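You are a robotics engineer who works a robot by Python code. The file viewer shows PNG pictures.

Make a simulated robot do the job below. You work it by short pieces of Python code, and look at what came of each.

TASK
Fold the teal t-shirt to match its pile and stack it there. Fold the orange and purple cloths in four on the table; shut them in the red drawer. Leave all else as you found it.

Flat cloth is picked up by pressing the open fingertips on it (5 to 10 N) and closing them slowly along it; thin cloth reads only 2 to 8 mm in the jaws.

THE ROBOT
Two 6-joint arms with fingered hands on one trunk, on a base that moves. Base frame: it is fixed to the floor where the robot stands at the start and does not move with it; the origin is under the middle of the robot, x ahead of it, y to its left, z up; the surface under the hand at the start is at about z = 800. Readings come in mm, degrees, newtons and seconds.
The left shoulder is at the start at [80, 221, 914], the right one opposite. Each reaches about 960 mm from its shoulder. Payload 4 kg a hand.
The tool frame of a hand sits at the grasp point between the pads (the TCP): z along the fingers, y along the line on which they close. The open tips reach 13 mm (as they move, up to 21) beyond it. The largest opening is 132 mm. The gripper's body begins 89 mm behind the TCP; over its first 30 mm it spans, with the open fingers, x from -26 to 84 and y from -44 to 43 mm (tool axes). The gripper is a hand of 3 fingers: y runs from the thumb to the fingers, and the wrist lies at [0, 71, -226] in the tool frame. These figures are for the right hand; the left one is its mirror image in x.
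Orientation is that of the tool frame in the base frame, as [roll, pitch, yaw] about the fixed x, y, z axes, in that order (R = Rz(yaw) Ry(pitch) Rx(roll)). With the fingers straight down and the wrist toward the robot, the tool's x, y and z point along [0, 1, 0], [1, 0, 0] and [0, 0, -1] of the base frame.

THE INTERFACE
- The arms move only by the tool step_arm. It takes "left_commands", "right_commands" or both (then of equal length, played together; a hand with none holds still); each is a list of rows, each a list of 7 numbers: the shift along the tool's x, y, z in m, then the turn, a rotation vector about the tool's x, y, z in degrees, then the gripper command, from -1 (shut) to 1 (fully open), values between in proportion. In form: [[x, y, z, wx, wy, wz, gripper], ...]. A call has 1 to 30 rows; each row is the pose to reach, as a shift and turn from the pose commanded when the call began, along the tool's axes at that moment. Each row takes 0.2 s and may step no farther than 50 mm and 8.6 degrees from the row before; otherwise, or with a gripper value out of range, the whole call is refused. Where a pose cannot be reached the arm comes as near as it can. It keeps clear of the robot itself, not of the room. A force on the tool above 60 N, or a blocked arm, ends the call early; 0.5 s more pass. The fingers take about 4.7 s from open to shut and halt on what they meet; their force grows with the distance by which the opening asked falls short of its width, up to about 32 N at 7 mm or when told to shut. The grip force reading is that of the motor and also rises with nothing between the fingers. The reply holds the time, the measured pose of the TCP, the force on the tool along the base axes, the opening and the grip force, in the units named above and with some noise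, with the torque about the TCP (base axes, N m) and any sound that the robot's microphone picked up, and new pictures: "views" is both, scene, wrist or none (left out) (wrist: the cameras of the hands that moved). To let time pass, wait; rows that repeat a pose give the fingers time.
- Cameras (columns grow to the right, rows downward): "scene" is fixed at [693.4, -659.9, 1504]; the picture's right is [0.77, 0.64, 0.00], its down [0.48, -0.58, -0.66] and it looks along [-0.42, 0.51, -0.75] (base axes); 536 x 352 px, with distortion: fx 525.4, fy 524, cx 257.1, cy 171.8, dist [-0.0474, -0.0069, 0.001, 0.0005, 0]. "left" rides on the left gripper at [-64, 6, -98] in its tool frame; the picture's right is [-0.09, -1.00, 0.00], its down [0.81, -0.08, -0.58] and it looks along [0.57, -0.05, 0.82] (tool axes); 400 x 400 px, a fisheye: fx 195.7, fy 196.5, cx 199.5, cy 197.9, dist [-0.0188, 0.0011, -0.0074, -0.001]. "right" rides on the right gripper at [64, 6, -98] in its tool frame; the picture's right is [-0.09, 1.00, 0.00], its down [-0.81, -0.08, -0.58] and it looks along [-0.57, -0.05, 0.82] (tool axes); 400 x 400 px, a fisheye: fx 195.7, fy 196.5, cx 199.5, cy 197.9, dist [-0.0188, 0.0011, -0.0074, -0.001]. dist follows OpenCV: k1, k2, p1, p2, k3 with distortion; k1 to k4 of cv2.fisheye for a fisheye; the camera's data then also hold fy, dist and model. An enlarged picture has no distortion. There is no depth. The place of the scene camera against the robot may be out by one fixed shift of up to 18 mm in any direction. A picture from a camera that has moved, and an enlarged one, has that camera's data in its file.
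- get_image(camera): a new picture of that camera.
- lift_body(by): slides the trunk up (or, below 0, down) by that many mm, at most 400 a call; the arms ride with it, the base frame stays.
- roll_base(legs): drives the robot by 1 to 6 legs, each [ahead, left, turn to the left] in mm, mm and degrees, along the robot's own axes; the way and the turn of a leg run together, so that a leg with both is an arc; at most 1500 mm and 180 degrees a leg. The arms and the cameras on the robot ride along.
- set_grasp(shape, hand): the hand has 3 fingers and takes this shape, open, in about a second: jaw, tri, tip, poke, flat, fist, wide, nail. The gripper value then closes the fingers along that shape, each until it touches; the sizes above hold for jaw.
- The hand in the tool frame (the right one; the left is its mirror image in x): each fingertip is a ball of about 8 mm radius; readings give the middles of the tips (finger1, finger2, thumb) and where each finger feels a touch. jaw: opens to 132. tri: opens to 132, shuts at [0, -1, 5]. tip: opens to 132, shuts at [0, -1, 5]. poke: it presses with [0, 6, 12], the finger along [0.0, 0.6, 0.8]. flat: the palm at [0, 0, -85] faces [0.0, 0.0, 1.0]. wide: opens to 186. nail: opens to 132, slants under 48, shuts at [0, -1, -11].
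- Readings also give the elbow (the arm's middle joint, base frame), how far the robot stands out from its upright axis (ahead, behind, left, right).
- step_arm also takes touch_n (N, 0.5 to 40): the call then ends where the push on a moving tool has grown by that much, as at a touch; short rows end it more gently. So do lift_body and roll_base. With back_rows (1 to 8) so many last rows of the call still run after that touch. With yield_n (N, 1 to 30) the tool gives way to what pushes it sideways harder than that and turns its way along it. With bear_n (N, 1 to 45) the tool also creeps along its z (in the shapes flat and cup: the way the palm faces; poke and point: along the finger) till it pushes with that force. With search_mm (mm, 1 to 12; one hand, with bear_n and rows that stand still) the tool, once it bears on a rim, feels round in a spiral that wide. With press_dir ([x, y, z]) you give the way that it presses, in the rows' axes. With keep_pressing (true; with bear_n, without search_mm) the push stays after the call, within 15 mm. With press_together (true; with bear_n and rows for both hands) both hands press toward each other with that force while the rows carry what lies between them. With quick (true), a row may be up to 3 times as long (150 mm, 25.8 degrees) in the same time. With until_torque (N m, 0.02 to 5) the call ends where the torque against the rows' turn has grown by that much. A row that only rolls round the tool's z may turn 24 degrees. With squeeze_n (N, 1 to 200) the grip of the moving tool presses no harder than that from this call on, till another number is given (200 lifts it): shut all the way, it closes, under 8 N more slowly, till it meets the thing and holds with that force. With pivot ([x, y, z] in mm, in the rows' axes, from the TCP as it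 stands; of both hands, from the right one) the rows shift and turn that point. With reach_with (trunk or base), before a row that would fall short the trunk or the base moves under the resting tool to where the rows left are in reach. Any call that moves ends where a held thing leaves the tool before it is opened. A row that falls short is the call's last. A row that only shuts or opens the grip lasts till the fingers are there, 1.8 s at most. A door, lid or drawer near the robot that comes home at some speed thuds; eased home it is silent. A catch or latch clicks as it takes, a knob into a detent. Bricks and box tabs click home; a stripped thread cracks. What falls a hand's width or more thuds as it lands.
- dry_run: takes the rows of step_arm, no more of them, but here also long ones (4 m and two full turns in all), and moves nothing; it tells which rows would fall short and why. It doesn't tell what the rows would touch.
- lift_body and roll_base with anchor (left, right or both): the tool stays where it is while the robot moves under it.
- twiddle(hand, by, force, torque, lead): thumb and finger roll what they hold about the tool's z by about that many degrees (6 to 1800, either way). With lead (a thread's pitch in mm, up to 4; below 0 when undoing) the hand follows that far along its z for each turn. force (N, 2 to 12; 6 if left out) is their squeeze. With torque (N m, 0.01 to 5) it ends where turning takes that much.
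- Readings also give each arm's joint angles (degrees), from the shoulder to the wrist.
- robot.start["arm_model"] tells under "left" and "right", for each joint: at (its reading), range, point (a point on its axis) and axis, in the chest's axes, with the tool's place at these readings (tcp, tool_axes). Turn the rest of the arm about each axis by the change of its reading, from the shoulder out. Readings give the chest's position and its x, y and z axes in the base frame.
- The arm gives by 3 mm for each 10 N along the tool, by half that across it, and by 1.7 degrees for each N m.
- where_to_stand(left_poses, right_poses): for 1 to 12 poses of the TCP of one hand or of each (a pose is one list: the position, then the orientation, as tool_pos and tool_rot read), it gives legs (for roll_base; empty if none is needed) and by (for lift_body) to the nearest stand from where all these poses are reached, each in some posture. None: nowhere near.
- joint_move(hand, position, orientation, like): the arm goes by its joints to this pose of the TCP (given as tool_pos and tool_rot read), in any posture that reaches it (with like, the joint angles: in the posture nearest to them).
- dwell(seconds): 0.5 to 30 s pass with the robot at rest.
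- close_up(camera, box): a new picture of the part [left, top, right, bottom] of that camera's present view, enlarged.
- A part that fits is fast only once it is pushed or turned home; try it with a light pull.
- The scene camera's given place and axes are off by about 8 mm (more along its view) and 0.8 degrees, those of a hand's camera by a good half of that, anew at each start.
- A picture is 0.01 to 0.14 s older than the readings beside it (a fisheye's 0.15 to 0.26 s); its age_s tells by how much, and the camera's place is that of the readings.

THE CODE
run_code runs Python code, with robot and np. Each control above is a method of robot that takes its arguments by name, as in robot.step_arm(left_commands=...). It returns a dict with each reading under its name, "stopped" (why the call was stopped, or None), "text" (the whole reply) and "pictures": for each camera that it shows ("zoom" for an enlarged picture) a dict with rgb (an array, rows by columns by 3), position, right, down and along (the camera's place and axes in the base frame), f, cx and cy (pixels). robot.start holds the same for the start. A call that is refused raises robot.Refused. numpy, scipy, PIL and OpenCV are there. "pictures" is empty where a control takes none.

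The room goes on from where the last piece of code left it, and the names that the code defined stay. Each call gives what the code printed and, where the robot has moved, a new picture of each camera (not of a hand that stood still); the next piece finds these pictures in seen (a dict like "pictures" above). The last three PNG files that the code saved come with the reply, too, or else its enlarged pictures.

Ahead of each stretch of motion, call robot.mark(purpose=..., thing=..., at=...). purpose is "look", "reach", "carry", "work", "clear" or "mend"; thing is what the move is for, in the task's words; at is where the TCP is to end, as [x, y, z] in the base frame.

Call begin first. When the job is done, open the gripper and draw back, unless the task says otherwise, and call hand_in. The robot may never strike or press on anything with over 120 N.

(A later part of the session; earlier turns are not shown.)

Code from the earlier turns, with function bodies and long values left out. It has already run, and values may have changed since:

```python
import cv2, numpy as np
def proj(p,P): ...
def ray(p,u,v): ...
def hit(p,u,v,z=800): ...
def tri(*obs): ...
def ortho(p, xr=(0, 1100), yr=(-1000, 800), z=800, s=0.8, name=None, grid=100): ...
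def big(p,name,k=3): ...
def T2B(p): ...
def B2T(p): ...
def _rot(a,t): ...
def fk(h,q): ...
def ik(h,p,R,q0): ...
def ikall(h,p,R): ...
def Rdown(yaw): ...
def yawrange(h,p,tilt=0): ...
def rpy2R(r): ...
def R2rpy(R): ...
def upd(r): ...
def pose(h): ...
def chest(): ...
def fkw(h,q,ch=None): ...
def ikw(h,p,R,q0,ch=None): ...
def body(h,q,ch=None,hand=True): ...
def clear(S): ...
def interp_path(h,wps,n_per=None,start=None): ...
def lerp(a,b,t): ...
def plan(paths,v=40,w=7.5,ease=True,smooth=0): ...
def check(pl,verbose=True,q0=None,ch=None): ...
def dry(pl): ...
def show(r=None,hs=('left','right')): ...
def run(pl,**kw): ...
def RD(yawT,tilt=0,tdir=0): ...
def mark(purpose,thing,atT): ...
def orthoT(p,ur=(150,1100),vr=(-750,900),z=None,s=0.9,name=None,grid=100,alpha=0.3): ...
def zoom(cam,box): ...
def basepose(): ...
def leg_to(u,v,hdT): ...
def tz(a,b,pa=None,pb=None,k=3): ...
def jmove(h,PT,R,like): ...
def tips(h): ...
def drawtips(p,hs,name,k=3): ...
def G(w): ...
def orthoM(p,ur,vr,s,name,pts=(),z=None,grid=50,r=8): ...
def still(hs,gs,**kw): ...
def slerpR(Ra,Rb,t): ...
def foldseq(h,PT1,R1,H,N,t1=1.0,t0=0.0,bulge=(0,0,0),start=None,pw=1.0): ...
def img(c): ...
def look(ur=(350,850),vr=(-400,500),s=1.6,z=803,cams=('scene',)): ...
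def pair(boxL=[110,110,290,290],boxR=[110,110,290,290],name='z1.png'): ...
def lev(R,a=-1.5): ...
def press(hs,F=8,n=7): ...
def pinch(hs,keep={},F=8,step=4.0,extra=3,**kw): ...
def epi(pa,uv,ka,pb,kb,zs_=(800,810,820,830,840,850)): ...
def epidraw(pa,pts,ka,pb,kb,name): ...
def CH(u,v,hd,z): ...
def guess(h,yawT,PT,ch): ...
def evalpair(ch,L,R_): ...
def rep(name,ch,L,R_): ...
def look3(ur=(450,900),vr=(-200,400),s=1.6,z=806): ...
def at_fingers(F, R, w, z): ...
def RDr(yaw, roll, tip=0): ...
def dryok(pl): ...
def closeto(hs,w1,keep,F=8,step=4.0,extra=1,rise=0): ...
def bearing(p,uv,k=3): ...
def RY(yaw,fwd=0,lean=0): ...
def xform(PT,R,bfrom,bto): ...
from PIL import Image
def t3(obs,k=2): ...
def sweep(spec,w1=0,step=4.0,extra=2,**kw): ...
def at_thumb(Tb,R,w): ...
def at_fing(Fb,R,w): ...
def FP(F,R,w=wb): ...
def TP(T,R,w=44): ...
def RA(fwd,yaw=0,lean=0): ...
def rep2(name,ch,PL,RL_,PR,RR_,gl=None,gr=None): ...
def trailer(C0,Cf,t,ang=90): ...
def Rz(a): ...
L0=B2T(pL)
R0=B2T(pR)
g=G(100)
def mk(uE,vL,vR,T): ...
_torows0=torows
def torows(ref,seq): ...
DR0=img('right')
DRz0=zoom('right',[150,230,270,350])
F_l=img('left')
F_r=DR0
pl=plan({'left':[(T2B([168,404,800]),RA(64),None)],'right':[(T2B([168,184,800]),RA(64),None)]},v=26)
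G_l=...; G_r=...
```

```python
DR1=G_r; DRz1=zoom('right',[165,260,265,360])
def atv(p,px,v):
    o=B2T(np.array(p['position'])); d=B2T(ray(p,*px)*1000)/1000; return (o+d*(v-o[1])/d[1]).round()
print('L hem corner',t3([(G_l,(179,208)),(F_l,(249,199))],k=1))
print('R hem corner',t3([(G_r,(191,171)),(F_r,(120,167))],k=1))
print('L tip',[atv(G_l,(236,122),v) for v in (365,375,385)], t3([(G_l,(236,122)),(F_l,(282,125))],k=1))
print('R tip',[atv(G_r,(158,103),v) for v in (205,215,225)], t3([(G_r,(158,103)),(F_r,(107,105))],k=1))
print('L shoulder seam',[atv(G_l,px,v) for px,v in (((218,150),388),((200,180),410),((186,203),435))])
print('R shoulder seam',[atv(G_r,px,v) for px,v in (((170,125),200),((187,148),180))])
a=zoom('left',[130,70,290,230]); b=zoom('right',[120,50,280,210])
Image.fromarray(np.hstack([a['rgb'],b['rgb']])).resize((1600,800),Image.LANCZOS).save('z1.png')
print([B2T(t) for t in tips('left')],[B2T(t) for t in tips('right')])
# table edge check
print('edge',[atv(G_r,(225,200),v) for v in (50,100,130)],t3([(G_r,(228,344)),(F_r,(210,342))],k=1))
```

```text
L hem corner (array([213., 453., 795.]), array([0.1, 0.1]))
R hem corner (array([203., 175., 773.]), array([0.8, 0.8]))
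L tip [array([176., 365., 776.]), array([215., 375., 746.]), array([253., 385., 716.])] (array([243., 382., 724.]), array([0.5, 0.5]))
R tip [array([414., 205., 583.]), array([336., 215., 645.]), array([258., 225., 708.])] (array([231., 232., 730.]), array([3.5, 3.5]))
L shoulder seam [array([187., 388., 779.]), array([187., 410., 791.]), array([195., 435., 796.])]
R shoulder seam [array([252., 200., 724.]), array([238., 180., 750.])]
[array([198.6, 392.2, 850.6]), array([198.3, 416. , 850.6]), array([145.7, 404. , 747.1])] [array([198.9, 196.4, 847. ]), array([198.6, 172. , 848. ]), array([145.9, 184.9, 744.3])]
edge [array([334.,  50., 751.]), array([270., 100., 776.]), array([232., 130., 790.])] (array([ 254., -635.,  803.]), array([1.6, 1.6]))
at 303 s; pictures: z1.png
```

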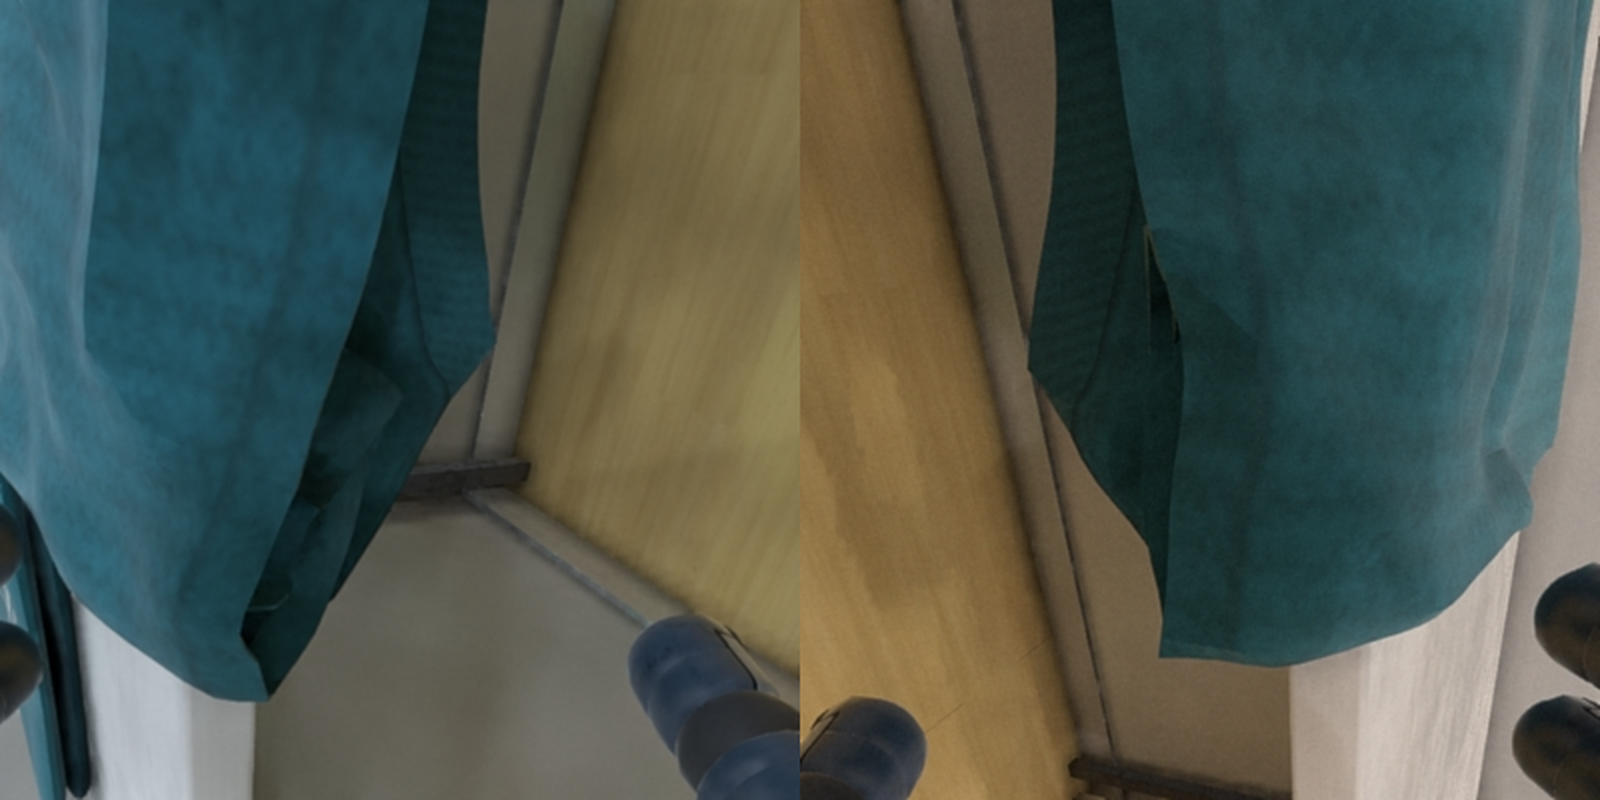

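```python
def edgefit(obs):
    # line along v: intersect the (u,z) directions of several rays
    A=[];b=[]
    for p,px in obs:
        o=B2T(np.array(p['position'])); d=B2T(ray(p,*px)*1e4); n=np.array([d[2],-d[0]]); n/=np.linalg.norm(n); A.append(n); b.append(n@o[[0,2]])
    return np.linalg.lstsq(np.array(A),np.array(b),rcond=None)[0].round(1)
def ab(p,px,z):
    return B2T(hit(p,*px,z)).round()
print('top edge R',ab(b,(545/2,700/2),801),ab(b,(545/2,780/2),801),' L',ab(a,(185/2,700/2),801),ab(a,(197/2,790/2),801))
for p,px in ((b,(492/2,700/2)),(a,(254/2,740/2))):
    o=B2T(np.array(p['position'])); d=B2T(ray(p,*px)*1e4); print('bottom edge at u=260',(o+d*(260-o[0])/d[0]).round())
RS=RA(76); vL,vR=412,200
def TH(u,v,z,w,R=RS): return T2B(at_thumb([u,v,z],R,w))
pl=plan({'left':[(TH(190,vL,724,116),RS,G(116)),(TH(254,vL,724,116),RS,G(116))],'right':[(TH(190,vR,722,116),RS,G(116)),(TH(254,vR,722,116),RS,G(116))]},v=20,w=5,smooth=1)
check(pl); mark('reach','teal t-shirt',B2T(pl['left'][-1][0]))
if dryok(pl):
    r=run(pl); show(r); print([B2T(t) for t in tips('left')],[B2T(t) for t in tips('right')]); pair([40,40,360,360],[40,40,360,360])
```

```text
top edge R [250. 139. 801.] [253. 108. 801.]  L [255. 485. 801.] [244. 513. 801.]
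bottom edge at u=260 [260. 129. 781.]
bottom edge at u=260 [260. 513. 776.]
left rows 7 ikerr 0.0 jump 9 clear {'table': 69, 'wallL': 56, 'wallR': 978, 'wallB': 864} 
   qmin [-69. -40. 103. -39. -65.  57.] qmax [-42. -33. 113. -26. -46.  83.] end [-42. -33. 103. -32. -46.  57.]
right rows 7 ikerr 0.0 jump 7 clear {'table': 69, 'wallL': 529, 'wallR': 468, 'wallB': 864} 
   qmin [-78. -36. 100. -38. -73.  74.] qmax [-56. -28. 112. -27. -57.  93.] end [-56. -28. 100. -36. -57.  74.]
   arm-arm 28
left T [266.7 412.4 789.1] yaw 0 z [ 97.   0. -24.] F [-2.3  0.   1.1] w 114.8 gf 0.1 q [-42. -33. 103. -32. -46.  58.]
right T [267.  199.8 788.6] yaw 0 z [ 97.  -0. -24.] F [3.7 0.4 3.9] w 115.3 gf 0.0 q [-56. -29. 101. -37. -57.  74.]
t 305.5 chestT [-111.5  275.5 1400.1] base [3.7, 294.6, -20.7]
[array([287.5, 400.9, 852.3]), array([288. , 424.5, 852. ]), array([254.3, 412. , 723.7])] [array([288. , 212.2, 851.1]), array([287.8, 187.8, 851.9]), array([254.8, 199.6, 722.5])]
at 305 s; pictures: scene, right, left, z1.png
```

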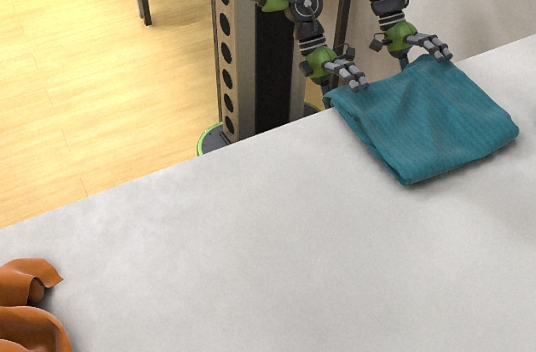

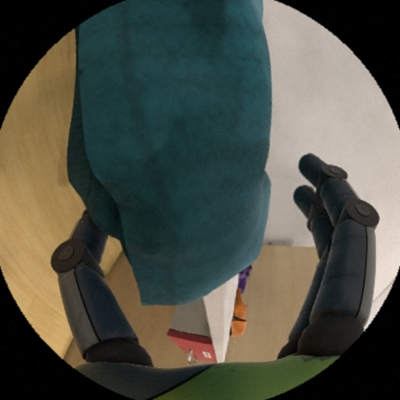

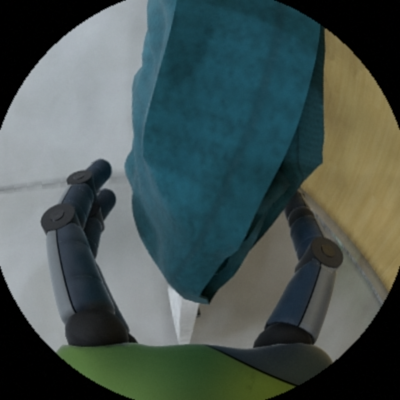

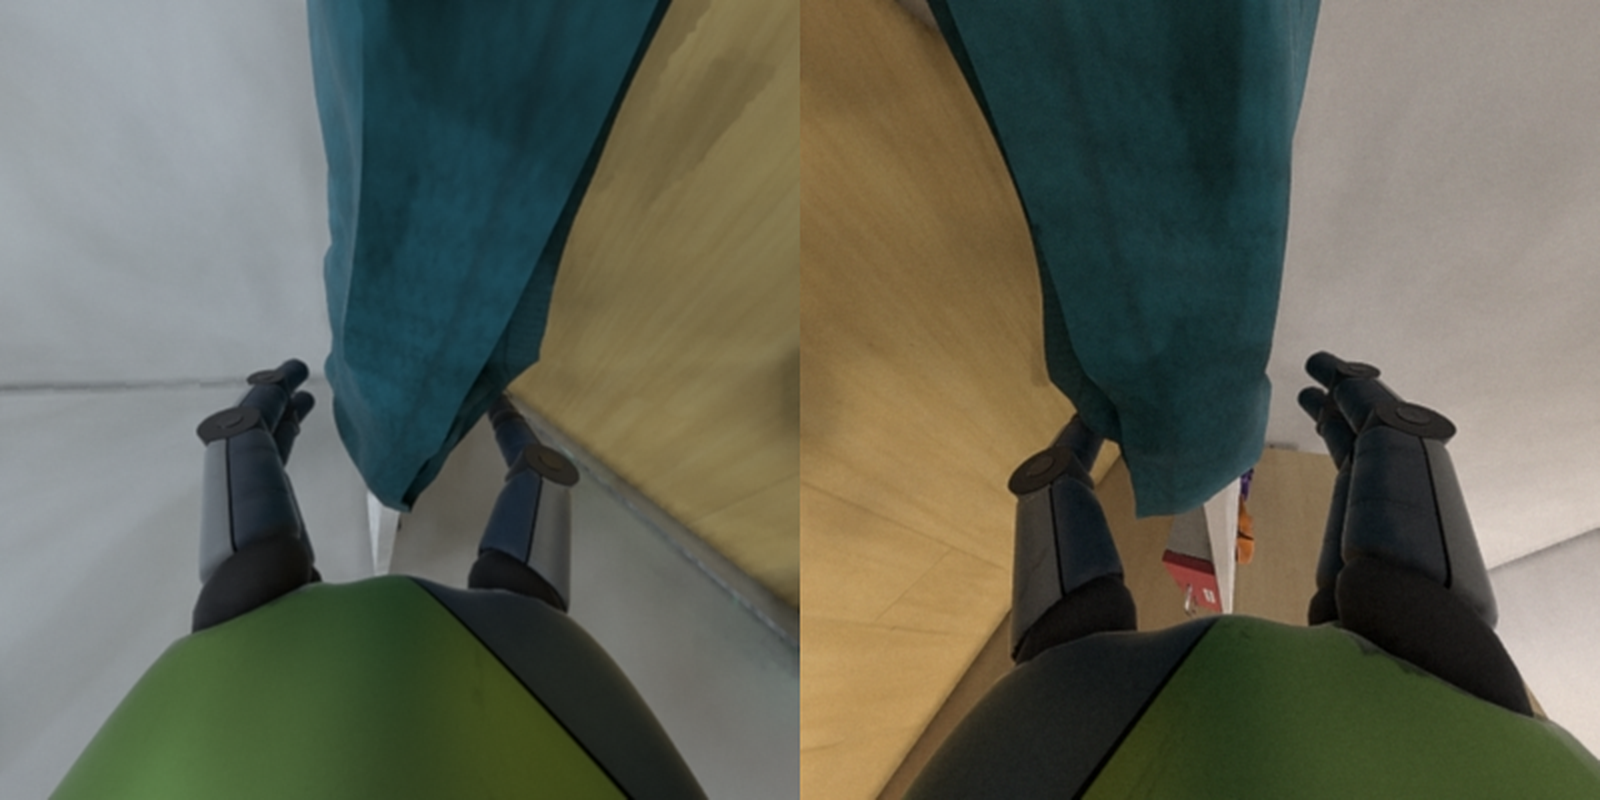

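```python
def scoop(v):
    K=np.array([[254,723,116],[251,746,95],[241,768,68],[236,786,42]]); s=np.array([0,4,9,14]); out=[]
    for k in range(1,15):
        u,z,w=[np.interp(k,s,K[:,i]) for i in range(3)]; out.append((TH(u,v,z,w),RS,G(w)))
    return out
pl={'left':scoop(vL),'right':scoop(vR)}
check(pl); mark('reach','teal t-shirt',B2T(pl['left'][-1][0]))
r=run(pl); show(r); print([B2T(t) for t in tips('left')],[B2T(t) for t in tips('right')]); pair([40,40,360,360],[40,40,360,360]); big(zoom('scene',[300,20,470,140]),'z2.png',2)
```

```text
left rows 14 ikerr 0.0 jump 1 clear {'table': 71, 'wallL': 108, 'wallR': 984, 'wallB': 866} 
   qmin [-50. -37. 104. -34. -52.  57.] qmax [-42. -33. 110. -31. -46.  64.] end [-50. -37. 110. -34. -52.  64.]
right rows 14 ikerr 0.0 jump 1 clear {'table': 71, 'wallL': 529, 'wallR': 503, 'wallB': 866} 
   qmin [-64. -32. 101. -36. -64.  74.] qmax [-56. -29. 107. -36. -58.  79.] end [-64. -32. 107. -36. -64.  79.]
   arm-arm 27
left T [239.3 411.8 816.5] yaw 0 z [ 97.   0. -24.] F [-1.6  0.5  1.2] w 42.2 gf 0.1 q [-51. -37. 110. -34. -52.  65.]
right T [239.6 200.7 815.8] yaw 0 z [ 97.  -0. -24.] F [4.  0.1 3.7] w 40.9 gf 0.1 q [-65. -32. 107. -37. -65.  80.]
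t 308.8 chestT [-111.5  275.5 1400.1] base [3.7, 294.6, -20.7]
[array([250.6, 399.7, 842. ]), array([250.7, 423.5, 842.3]), array([236.3, 411.8, 786.4])] [array([250.9, 213.3, 842.1]), array([251.2, 188.8, 843. ]), array([236.4, 200.6, 786.9])]
at 309 s; pictures: scene, right, left, z1.png, z2.png
```

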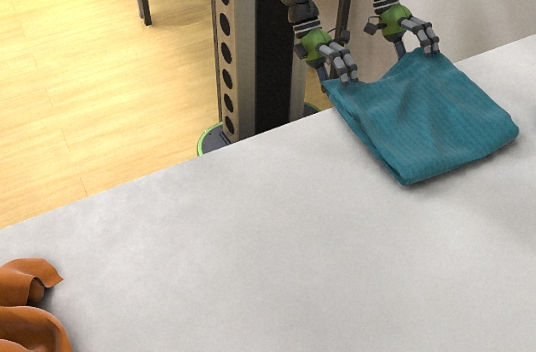

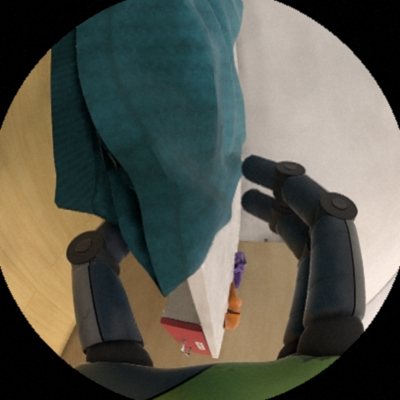

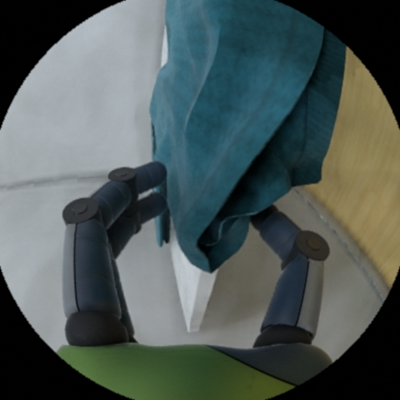

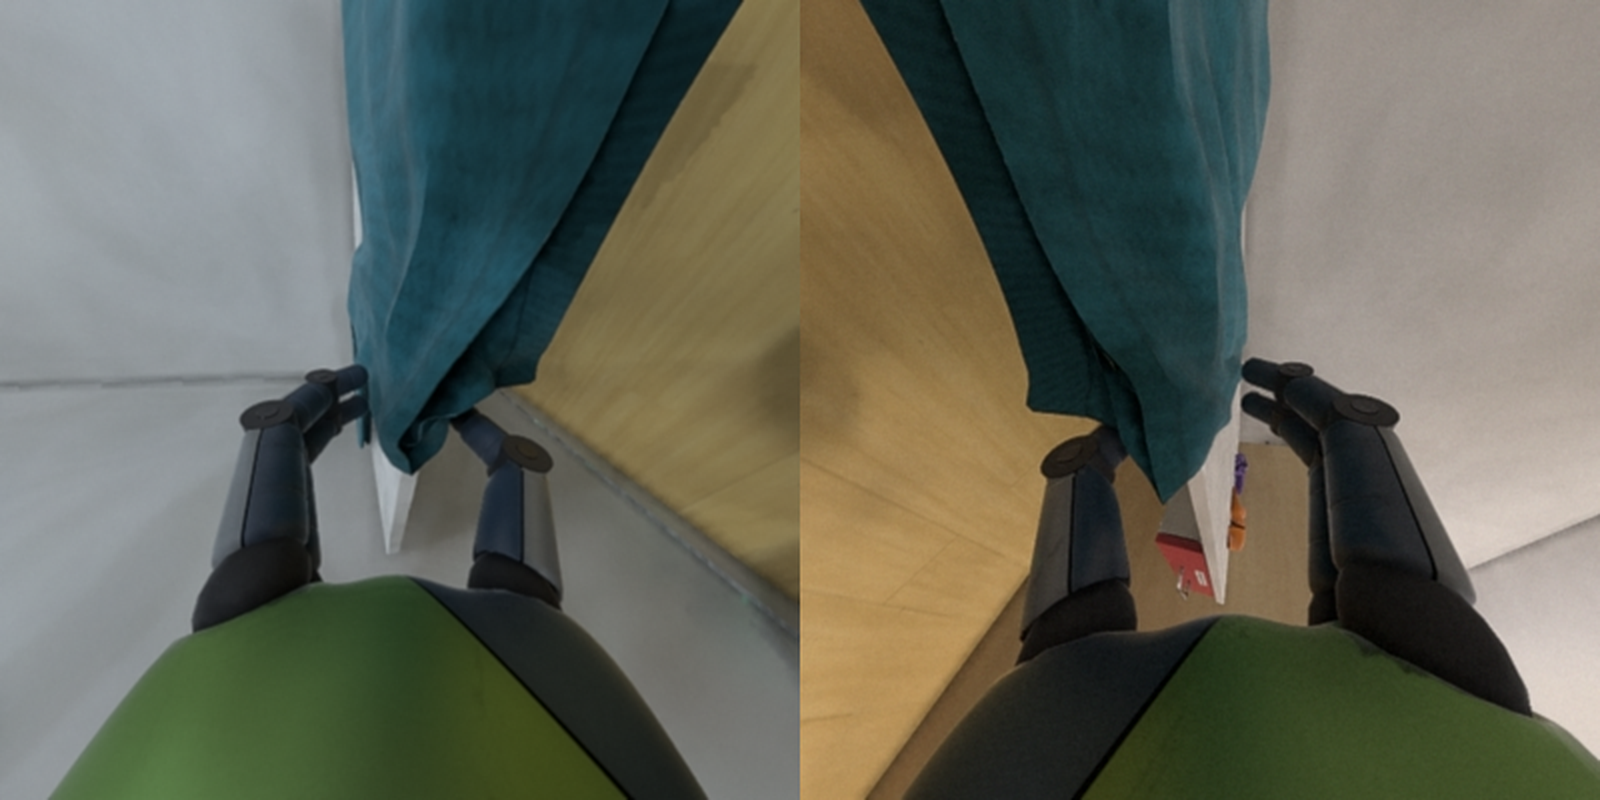

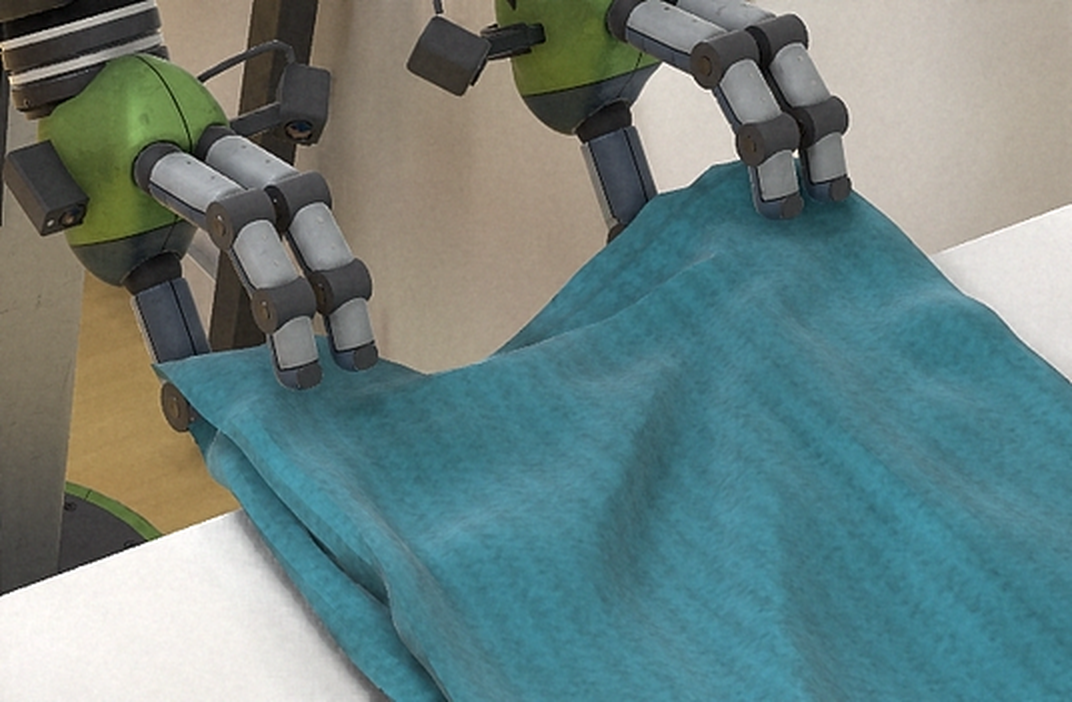

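```python
def shut(v):
    out=[]
    for k in range(1,11):
        t=min(1,k/7); w=42*(1-t); out.append((TH(236+3*t,v,786+9*t,max(w,12)),RS,G(w)))
    return out
r=run({'left':shut(vL),'right':shut(vR)}); show(r); pair([60,60,340,340],[60,60,340,340])
```

```text
left T [238.8 411.8 810.9] yaw 0 z [ 97.  -1. -24.] F [-1.5  0.4  4.1] w 0.0 gf 32.3 q [-50. -37. 109. -34. -51.  65.]
right T [238.9 199.8 811.1] yaw 0 z [ 97.  -0. -24.] F [4.1 0.6 6.4] w 0.0 gf 32.0 q [-65. -32. 106. -37. -64.  81.]
t 311.3 chestT [-111.7  275.4 1400.2] base [3.8, 294.6, -20.7]
at 312 s; pictures: scene, right, left, z1.png
```

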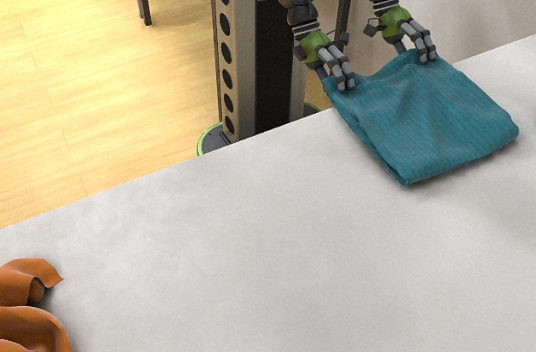

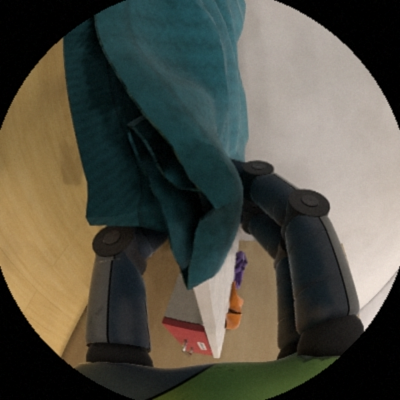

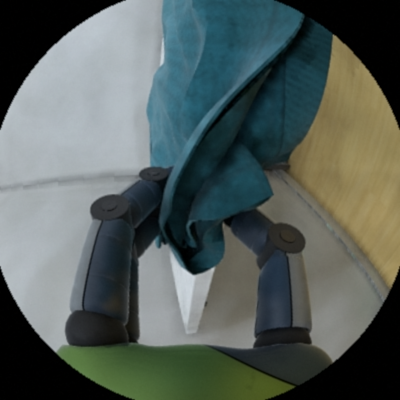

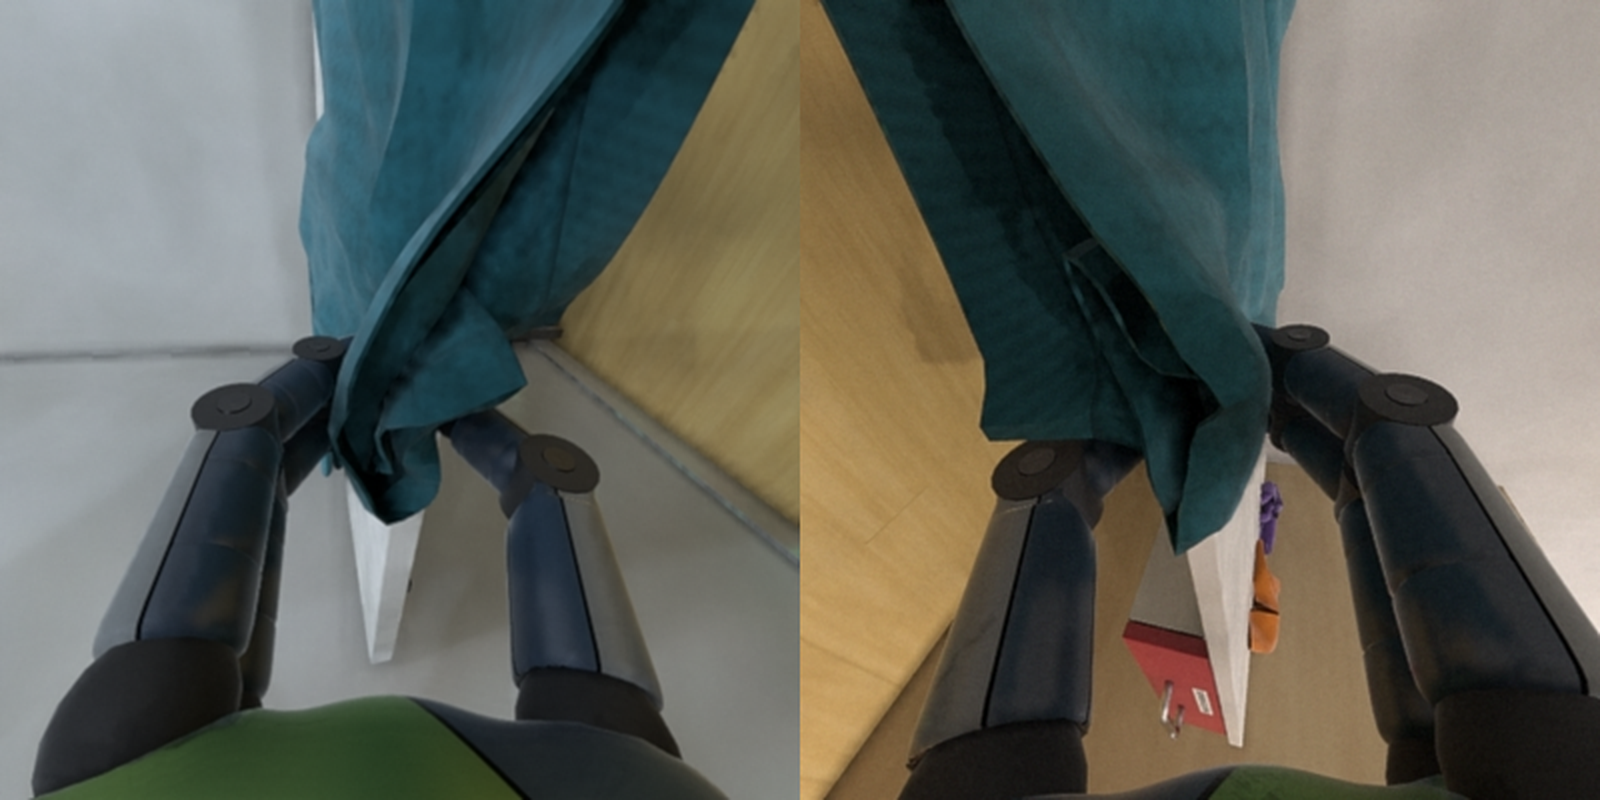

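```python
R70=RA(70)
pl=plan({'left':[(T2B([245,vL,845]),None,-1),(T2B([275,vL,915]),R70,-1)],'right':[(T2B([245,vR,845]),None,-1),(T2B([275,vR,915]),R70,-1)]},v=18,smooth=1)
check(pl); mark('carry','teal t-shirt',[275,vL,915])
r=run(pl); show(r); pair([60,60,340,340],[60,60,340,340]); big(zoom('scene',[300,0,536,200]),'z2.png',2)
```

```text
left rows 8 ikerr 0.0 jump 5 clear {'table': 102, 'wallL': 109, 'wallR': 984, 'wallB': 852} 
   qmin [-49. -38. 110. -33. -69.  37.] qmax [-36. -36. 129. -17. -52.  63.] end [-36. -36. 129. -17. -69.  37.]
right rows 8 ikerr 0.0 jump 5 clear {'table': 102, 'wallL': 530, 'wallR': 500, 'wallB': 852} 
   qmin [-64. -33. 108. -36. -77.  53.] qmax [-50. -31. 127. -24. -65.  79.] end [-50. -31. 127. -24. -77.  53.]
   arm-arm 27
left T [274.9 412.3 914.3] yaw 1 z [ 94.   0. -34.] F [-1.3  1.   0.8] w 0.0 gf 32.5 q [-37. -36. 130. -18. -69.  38.]
right T [275.3 199.9 914.1] yaw 0 z [ 94.   0. -34.] F [3.4 0.9 2.8] w 0.0 gf 31.8 q [-50. -32. 127. -24. -77.  53.]
t 313.8 chestT [-111.4  275.5 1400.1] base [3.7, 294.6, -20.7]
at 314 s; pictures: scene, right, left, z1.png, z2.png
```

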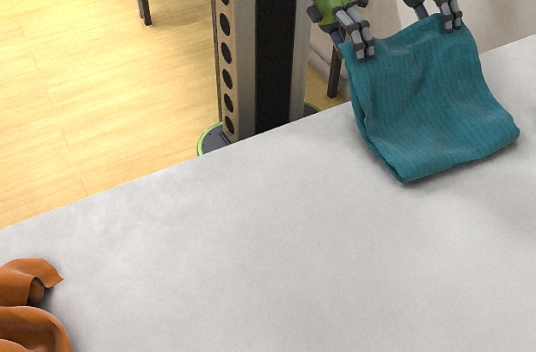

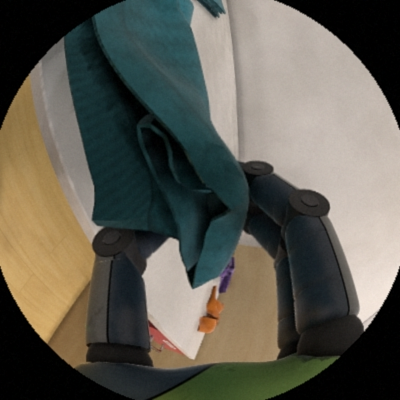

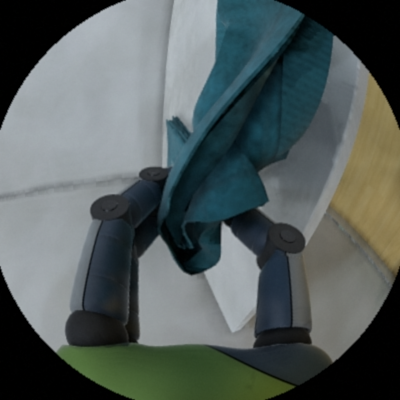

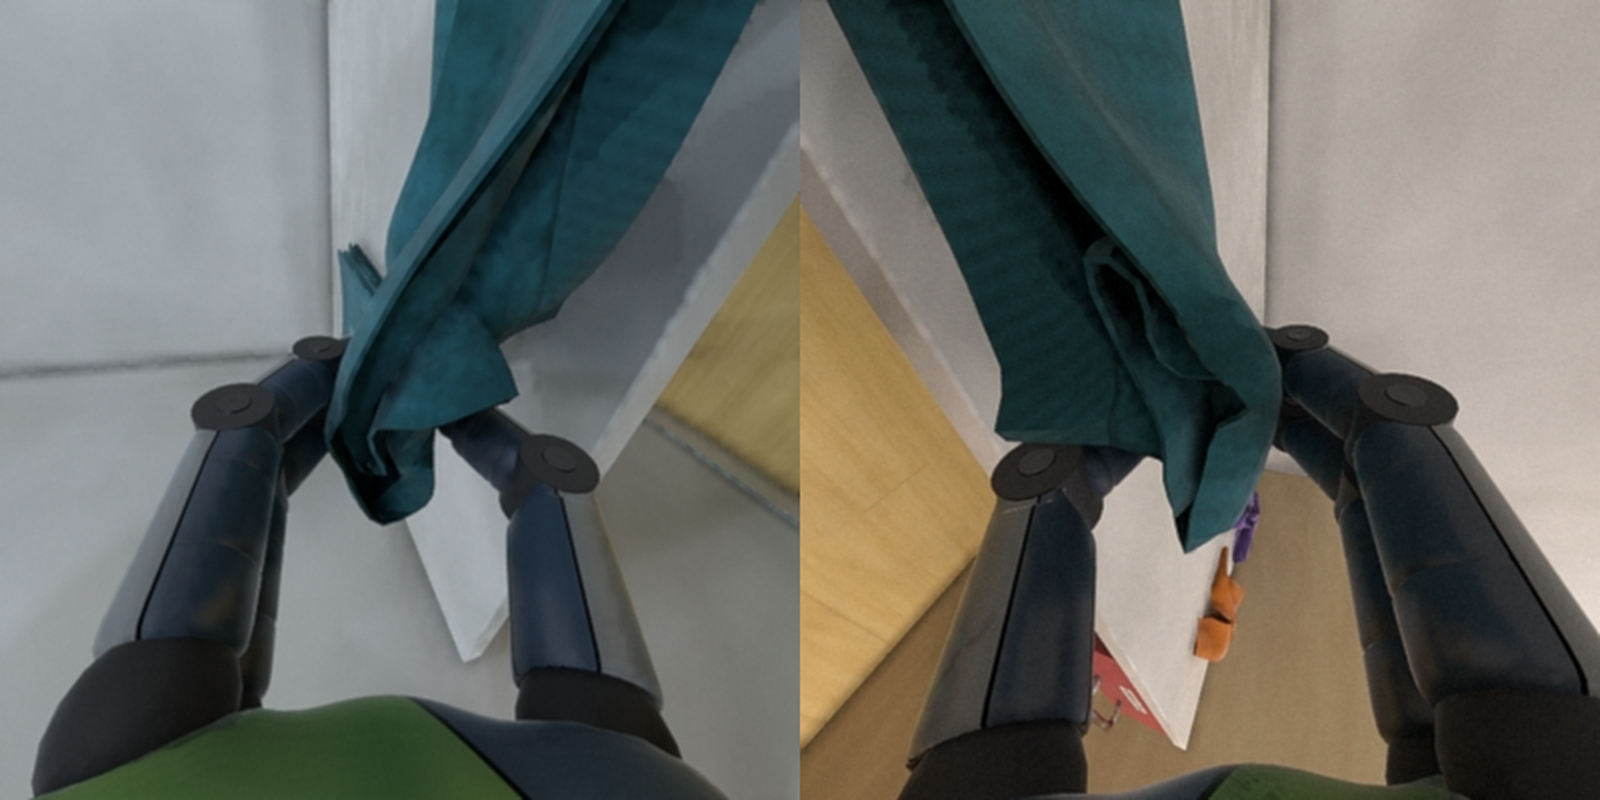

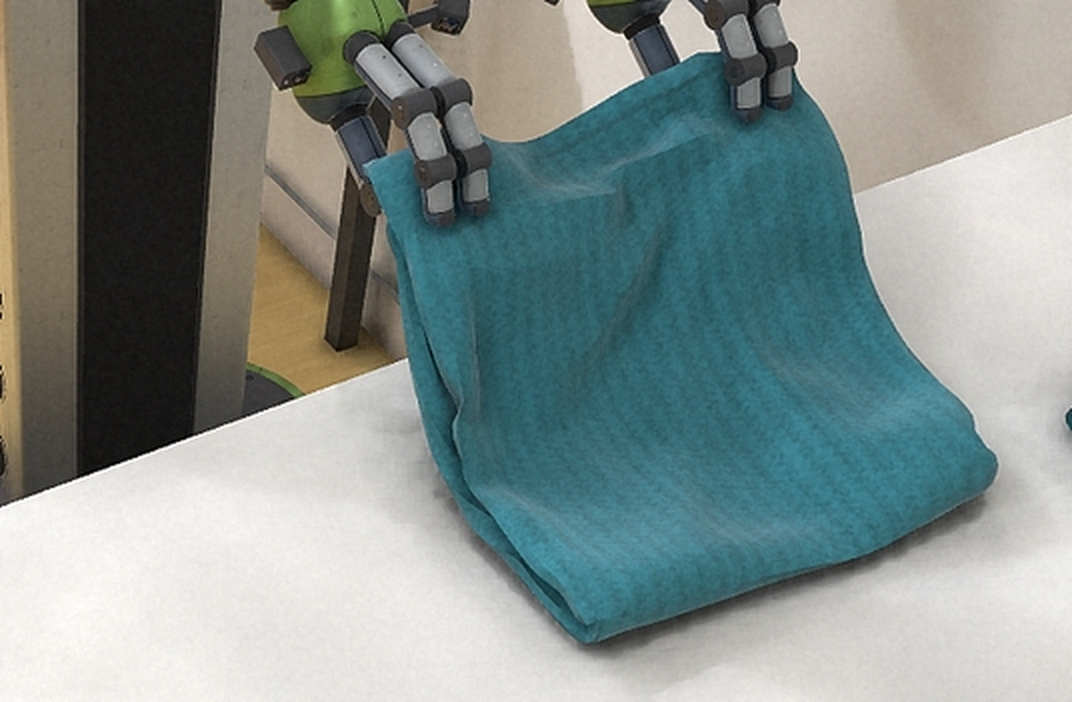

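```python
R58=RA(58)
pl=plan({'left':[(T2B([330,vL,965]),RA(64),-1),(T2B([410,vL,1010]),R58,-1)],'right':[(T2B([330,vR,965]),RA(64),-1),(T2B([410,vR,1010]),R58,-1)]},v=24,smooth=1)
check(pl); mark('carry','teal t-shirt',[410,vL,1170])
if dryok(pl):
    r=run(pl); r=upd(robot.lift_body(by=160)); show(r); H_s=img('scene'); H_l=img('left'); H_r=img('right')
    pair([0,0,400,400],[0,0,400,400]); big(zoom('scene',[330,0,536,200]),'z2.png',2)
```

```text
left rows 9 ikerr 0.0 jump 6 clear {'table': 142, 'wallL': 158, 'wallR': 985, 'wallB': 706} 
   qmin [ -34.  -34.  129.  -16. -108.   14.] qmax [-18.  -4. 134.  -5. -71.  34.] end [ -18.   -4.  129.   -5. -108.   14.]
right rows 9 ikerr 0.0 jump 5 clear {'table': 142, 'wallL': 529, 'wallR': 537, 'wallB': 706} 
   qmin [ -47.  -30.  128.  -22. -109.   23.] qmax [-25.  -4. 132.  -8. -79.  49.] end [ -25.   -4.  129.   -8. -109.   23.]
   arm-arm 27
left T [ 411.1  412.6 1169.3] yaw 0 z [ 85.   0. -53.] F [-0.7  0.2 -0.5] w 0.0 gf 32.7 q [ -18.   -5.  130.   -5. -108.   14.]
right T [ 410.   200.6 1168.5] yaw 0 z [ 85.   0. -53.] F [2.9 0.7 2.5] w 0.0 gf 31.8 q [ -25.   -4.  129.   -8. -109.   23.]
t 320.2 chestT [-109.3  275.6 1559.6] base [3.7, 294.6, -20.7]
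at 321 s; pictures: scene, right, left, z1.png, z2.png
```

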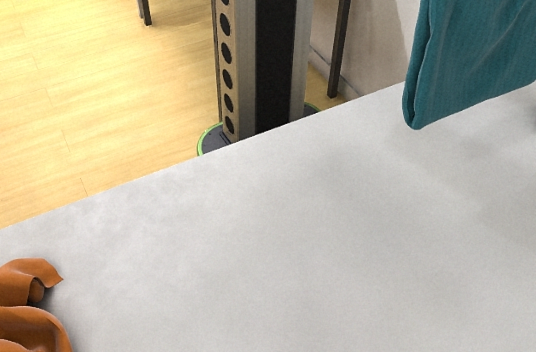

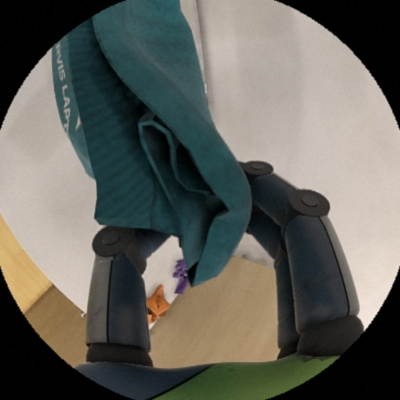

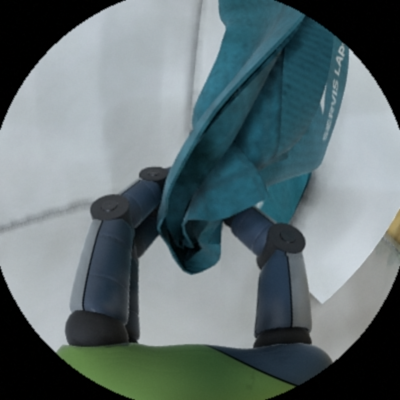

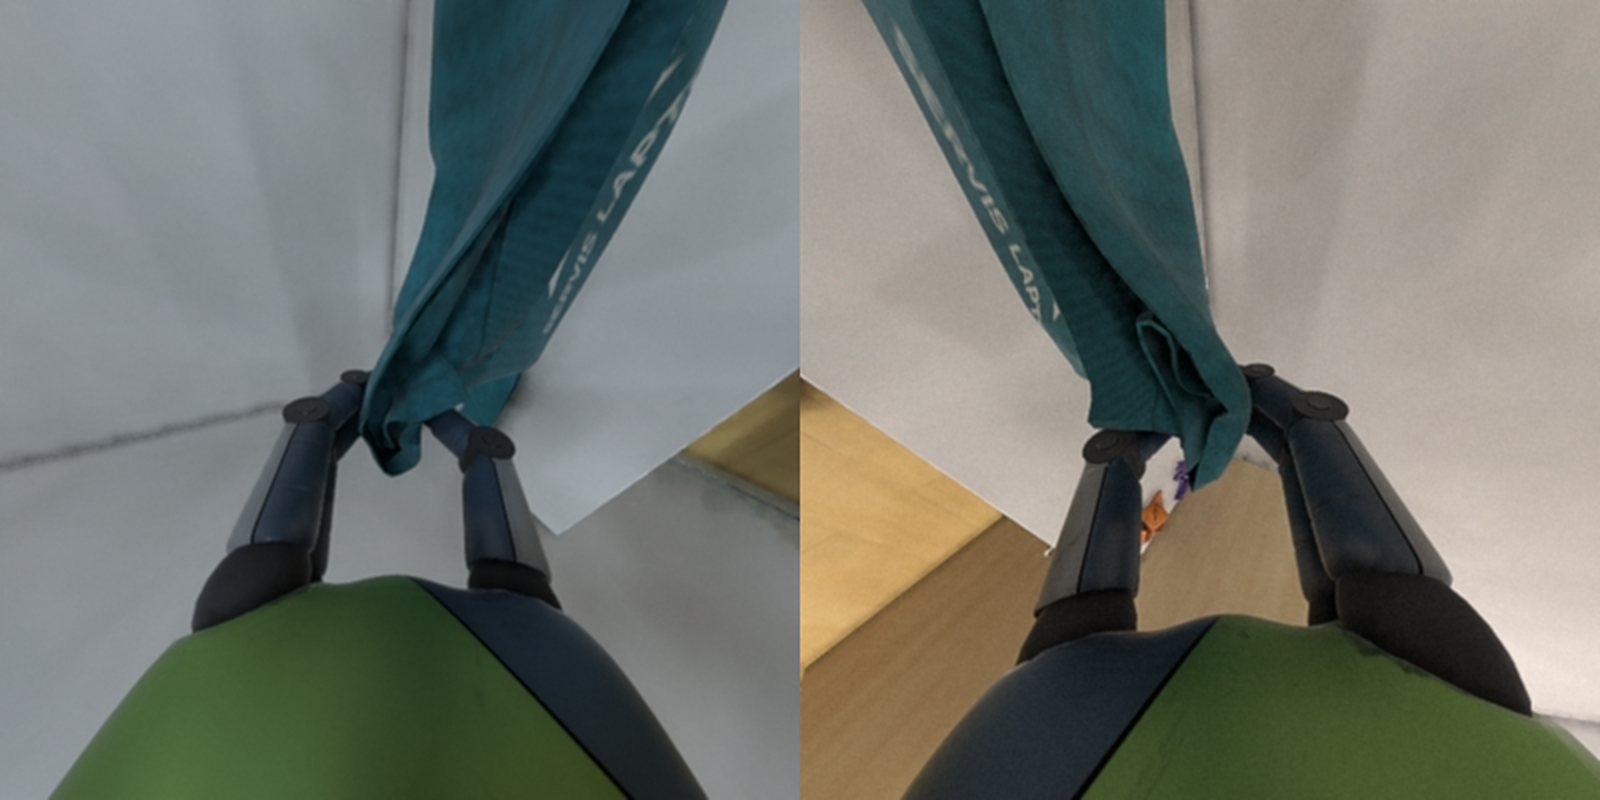

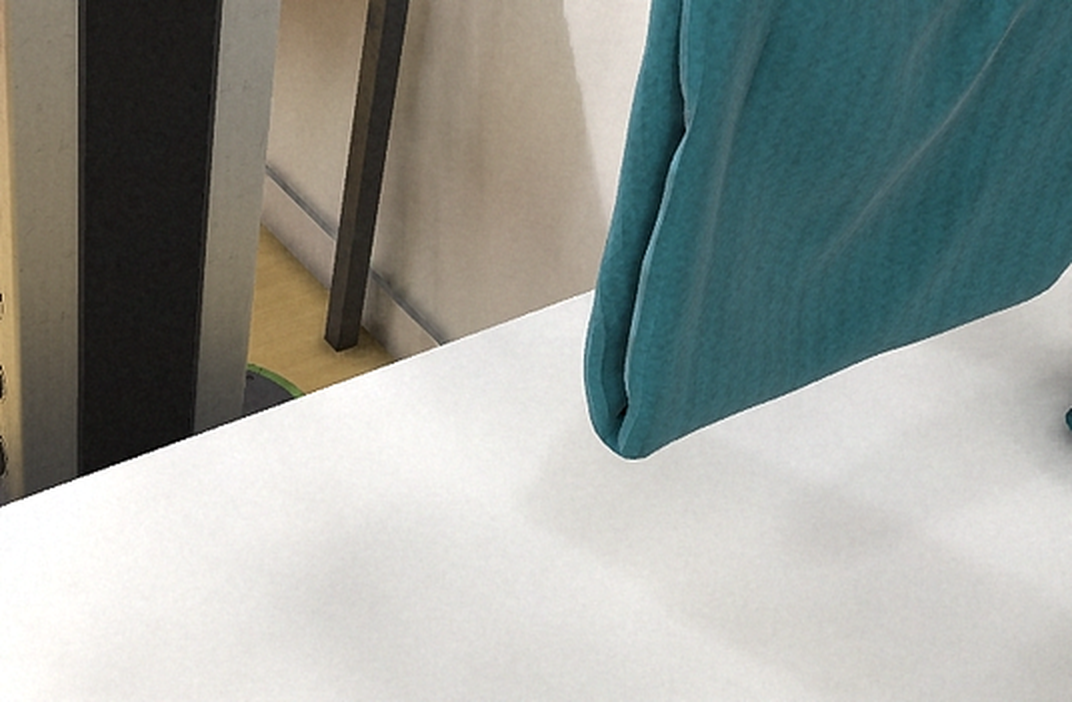

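```python
Zs=zoom('scene',[330,0,536,200])
def atu(p,px,u):
    o=B2T(np.array(p['position'])); d=B2T(ray(p,*px)*1e4); return (o+d*(u-o[0])/d[0]).round()
for u in (410,425,440): print(u,atu(Zs,(630/2,458/2),u),atu(Zs,(1050/2,295/2),u+8))
print(t3([(Zs,(630/2,458/2)),(H_r,(93,172))],k=1))
for b in [(150,480,0,1560),(200,480,0,1560),(200,480,0,1500),(220,470,5,1560),(180,470,5,1500)]:
    ch=CH(*b); print(b)
    rep2(' pre',ch,(495,736,1150),RA(58),(495,524,1150),RA(58))
    rep2(' touch',ch,(510,736,1105),RA(50),(510,524,1105),RA(50))
    rep2(' mid',ch,(680,736,1010),RA(32),(680,524,1010),RA(32))
    for t in (15,): rep2(f' end{t}',ch,(775,736,868),RA(t),(775,524,868),RA(t))
    rep2(f' brush',ch,(865,736,868),RA(25),(865,524,868),RA(25))
```

```text
410 [410. 247. 825.] [418. 548. 830.]
425 [425. 229. 846.] [433. 520. 851.]
440 [440. 211. 867.] [448. 492. 873.]
(array([466., 157., 918.]), array([15., 15.]))
(150, 480, 0, 1560)
 pre err 17 0 aa 33 tab 318 wL 14 wR 834 wB 616 qL [ 20. -41. 147.   7. -88. -19.] qR [ -67.   -9.  131.  -18. -113.   59.]
 touch err 0 0 aa 28 tab 318 wL 20 wR 842 wB 595 qL [  13.  -34.  143.    2. -100.  -12.] qR [ -60.   -8.  125.   -9. -111.   56.]
 mid err 0 0 aa 27 tab 266 wL 20 wR 889 wB 374 qL [   5.    2.  102.   -1. -113.   -5.] qR [ -34.   14.   87.    5. -108.   35.]
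 end15 err 0 34 aa 46 tab 138 wL 21 wR 900 wB 210 qL [  4.  45.  12.  -2. -82.  -3.] qR [-25.  46.  12.  11. -75.  21.]
 brush err 31 66 aa 56 tab 141 wL 23 wR 898 wB 202 qL [  3.  46.  12.  -1. -68.  -3.] qR [-23.  47.  12.   7. -63.  19.]
(200, 480, 0, 1560)
 pre err 31 1 aa 40 tab 317 wL 10 wR 815 wB 621 qL [ 40. -52. 147.  16. -79. -42.] qR [ -77.  -12.  133.  -19. -115.   67.]
 touch err 0 0 aa 28 tab 317 wL 20 wR 820 wB 595 qL [ 18. -44. 147.   3. -94. -18.] qR [ -68.  -12.  128.  -10. -113.   64.]
 mid err 0 0 aa 28 tab 266 wL 20 wR 885 wB 374 qL [   6.   -5.  111.   -1. -114.   -6.] qR [ -38.    8.   95.    5. -110.   39.]
 end15 err 0 8 aa 31 tab 138 wL 20 wR 901 wB 210 qL [  4.  24.  49.  -2. -99.  -4.] qR [-28.  45.  12.  12. -79.  23.]
 brush err 0 37 aa 48 tab 131 wL 21 wR 900 wB 161 qL [  4.  45.  12.  -1. -72.  -3.] qR [-25.  46.  12.   7. -66.  21.]
(200, 480, 0, 1500)
 pre err 76 27 aa 18 tab 258 wL -24 wR 810 wB 621 qL [ 66. -49. 147.  31. -92. -67.] qR [ -77.  -13.  141.  -22. -115.   64.]
 touch err 51 21 aa 61 tab 257 wL -11 wR 819 wB 579 qL [  30.  -38.  147.   10. -101.  -30.] qR [ -69.  -12.  136.  -12. -115.   62.]
 mid err 23 14 aa 29 tab 248 wL 22 wR 885 wB 385 qL [   6.   -7.  120.   -1. -115.   -6.] qR [ -38.    8.  104.    5. -115.   40.]
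 end15 err 0 0 aa 28 tab 138 wL 20 wR 897 wB 210 qL [   4.   21.   65.   -2. -111.   -4.] qR [ -28.   35.   42.   12. -100.   27.]
 brush err 0 9 aa 32 tab 131 wL 20 wR 901 wB 161 qL [  4.  31.  48.  -1. -95.  -4.] qR [-25.  51.  12.   7. -75.  23.]
(220, 470, 5, 1560)
 pre err 30 7 aa 42 tab 319 wL 9 wR 799 wB 620 qL [ 38. -52. 147.  17. -80. -45.] qR [ -80.  -14.  134.  -20. -115.   75.]
 touch err 0 0 aa 27 tab 318 wL 20 wR 806 wB 595 qL [ 15. -43. 147.   3. -94. -20.] qR [ -71.  -13.  129.  -10. -114.   72.]
 mid err 0 0 aa 28 tab 266 wL 20 wR 880 wB 374 qL [   1.   -5.  111.   -1. -114.   -7.] qR [ -36.    4.  101.    6. -111.   43.]
 end15 err 0 0 aa 28 tab 138 wL 20 wR 895 wB 210 qL [ -1.  24.  49.  -2. -99.  -4.] qR [-25.  33.  35.  12. -90.  27.]
 brush err 0 15 aa 35 tab 131 wL 21 wR 899 wB 161 qL [ -1.  45.  12.  -1. -72.  -4.] qR [-22.  45.  12.   8. -68.  23.]
(180, 470, 5, 1500)
 pre err 67 27 aa 79 tab 258 wL -32 wR 810 wB 606 qL [ 36. -37. 147.  22. -96. -41.] qR [ -72.  -13.  140.  -22. -115.   64.]
 touch err 30 21 aa 48 tab 257 wL 5 wR 819 wB 577 qL [  13.  -28.  147.    5. -111.  -17.] qR [ -64.  -11.  136.  -12. -115.   62.]
 mid err 22 14 aa 29 tab 249 wL 22 wR 883 wB 384 qL [   1.   -1.  113.   -1. -115.   -6.] qR [ -33.    8.  104.    5. -115.   41.]
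 end15 err 0 0 aa 27 tab 138 wL 20 wR 895 wB 210 qL [  -1.   29.   53.   -2. -107.   -4.] qR [-23.  36.  41.  12. -99.  27.]
 brush err 0 11 aa 33 tab 131 wL 20 wR 899 wB 161 qL [ -1.  45.  23.  -1. -83.  -3.] qR [-21.  51.  12.   7. -75.  23.]
at 321 s; pictures: 511_zoom.png
```

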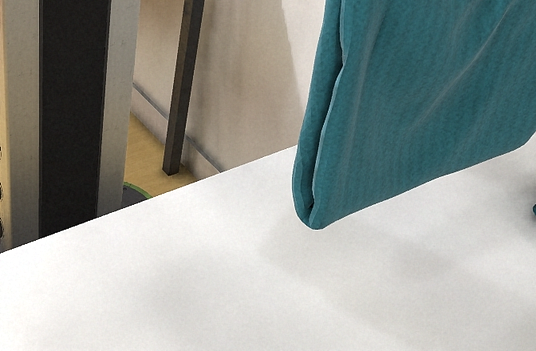

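```python
a=zoom('left',[240,40,380,260]); b=zoom('right',[20,20,160,240])
Image.fromarray(np.hstack([a['rgb'],b['rgb']])).resize((1600,800),Image.LANCZOS).save('z1.png')
for nm,p,pxs in (('L',H_l,[(349,60),(338,110),(322,165),(312,172)]),('R',H_r,[(52,50),(62,120),(80,158),(93,178)])):
    for px in pxs: print(nm,px,[ (B2T(hit(p,*px,z))).round() for z in (940,900)])
for u in (450,460,470,480): print(u,atu(Zs,(630/2,458/2),u),atu(Zs,(840/2,368/2),u),atu(Zs,(1050/2,295/2),u))
print(B2T(np.array(H_s['position'])))
```

```text
L (349, 60) [array([421., 265., 940.]), array([433., 253., 900.])]
L (338, 110) [array([425., 347., 940.]), array([438., 347., 900.])]
L (322, 165) [array([424., 435., 940.]), array([437., 447., 900.])]
L (312, 172) [array([436., 454., 940.]), array([451., 469., 900.])]
R (52, 50) [array([423., 365., 940.]), array([436., 379., 900.])]
R (62, 120) [array([422., 252., 940.]), array([434., 251., 900.])]
R (80, 158) [array([432., 187., 940.]), array([446., 176., 900.])]
R (93, 178) [array([441., 146., 940.]), array([457., 130., 900.])]
450 [450. 199. 881.] [450. 334. 885.] [450. 488. 875.]
460 [460. 187. 895.] [460. 319. 899.] [460. 470. 890.]
470 [470. 175. 909.] [470. 304. 913.] [470. 451. 904.]
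480 [480. 163. 923.] [480. 289. 927.] [480. 433. 918.]
[ 896.1 -336.5 1504. ]
at 321 s; pictures: z1.png
```

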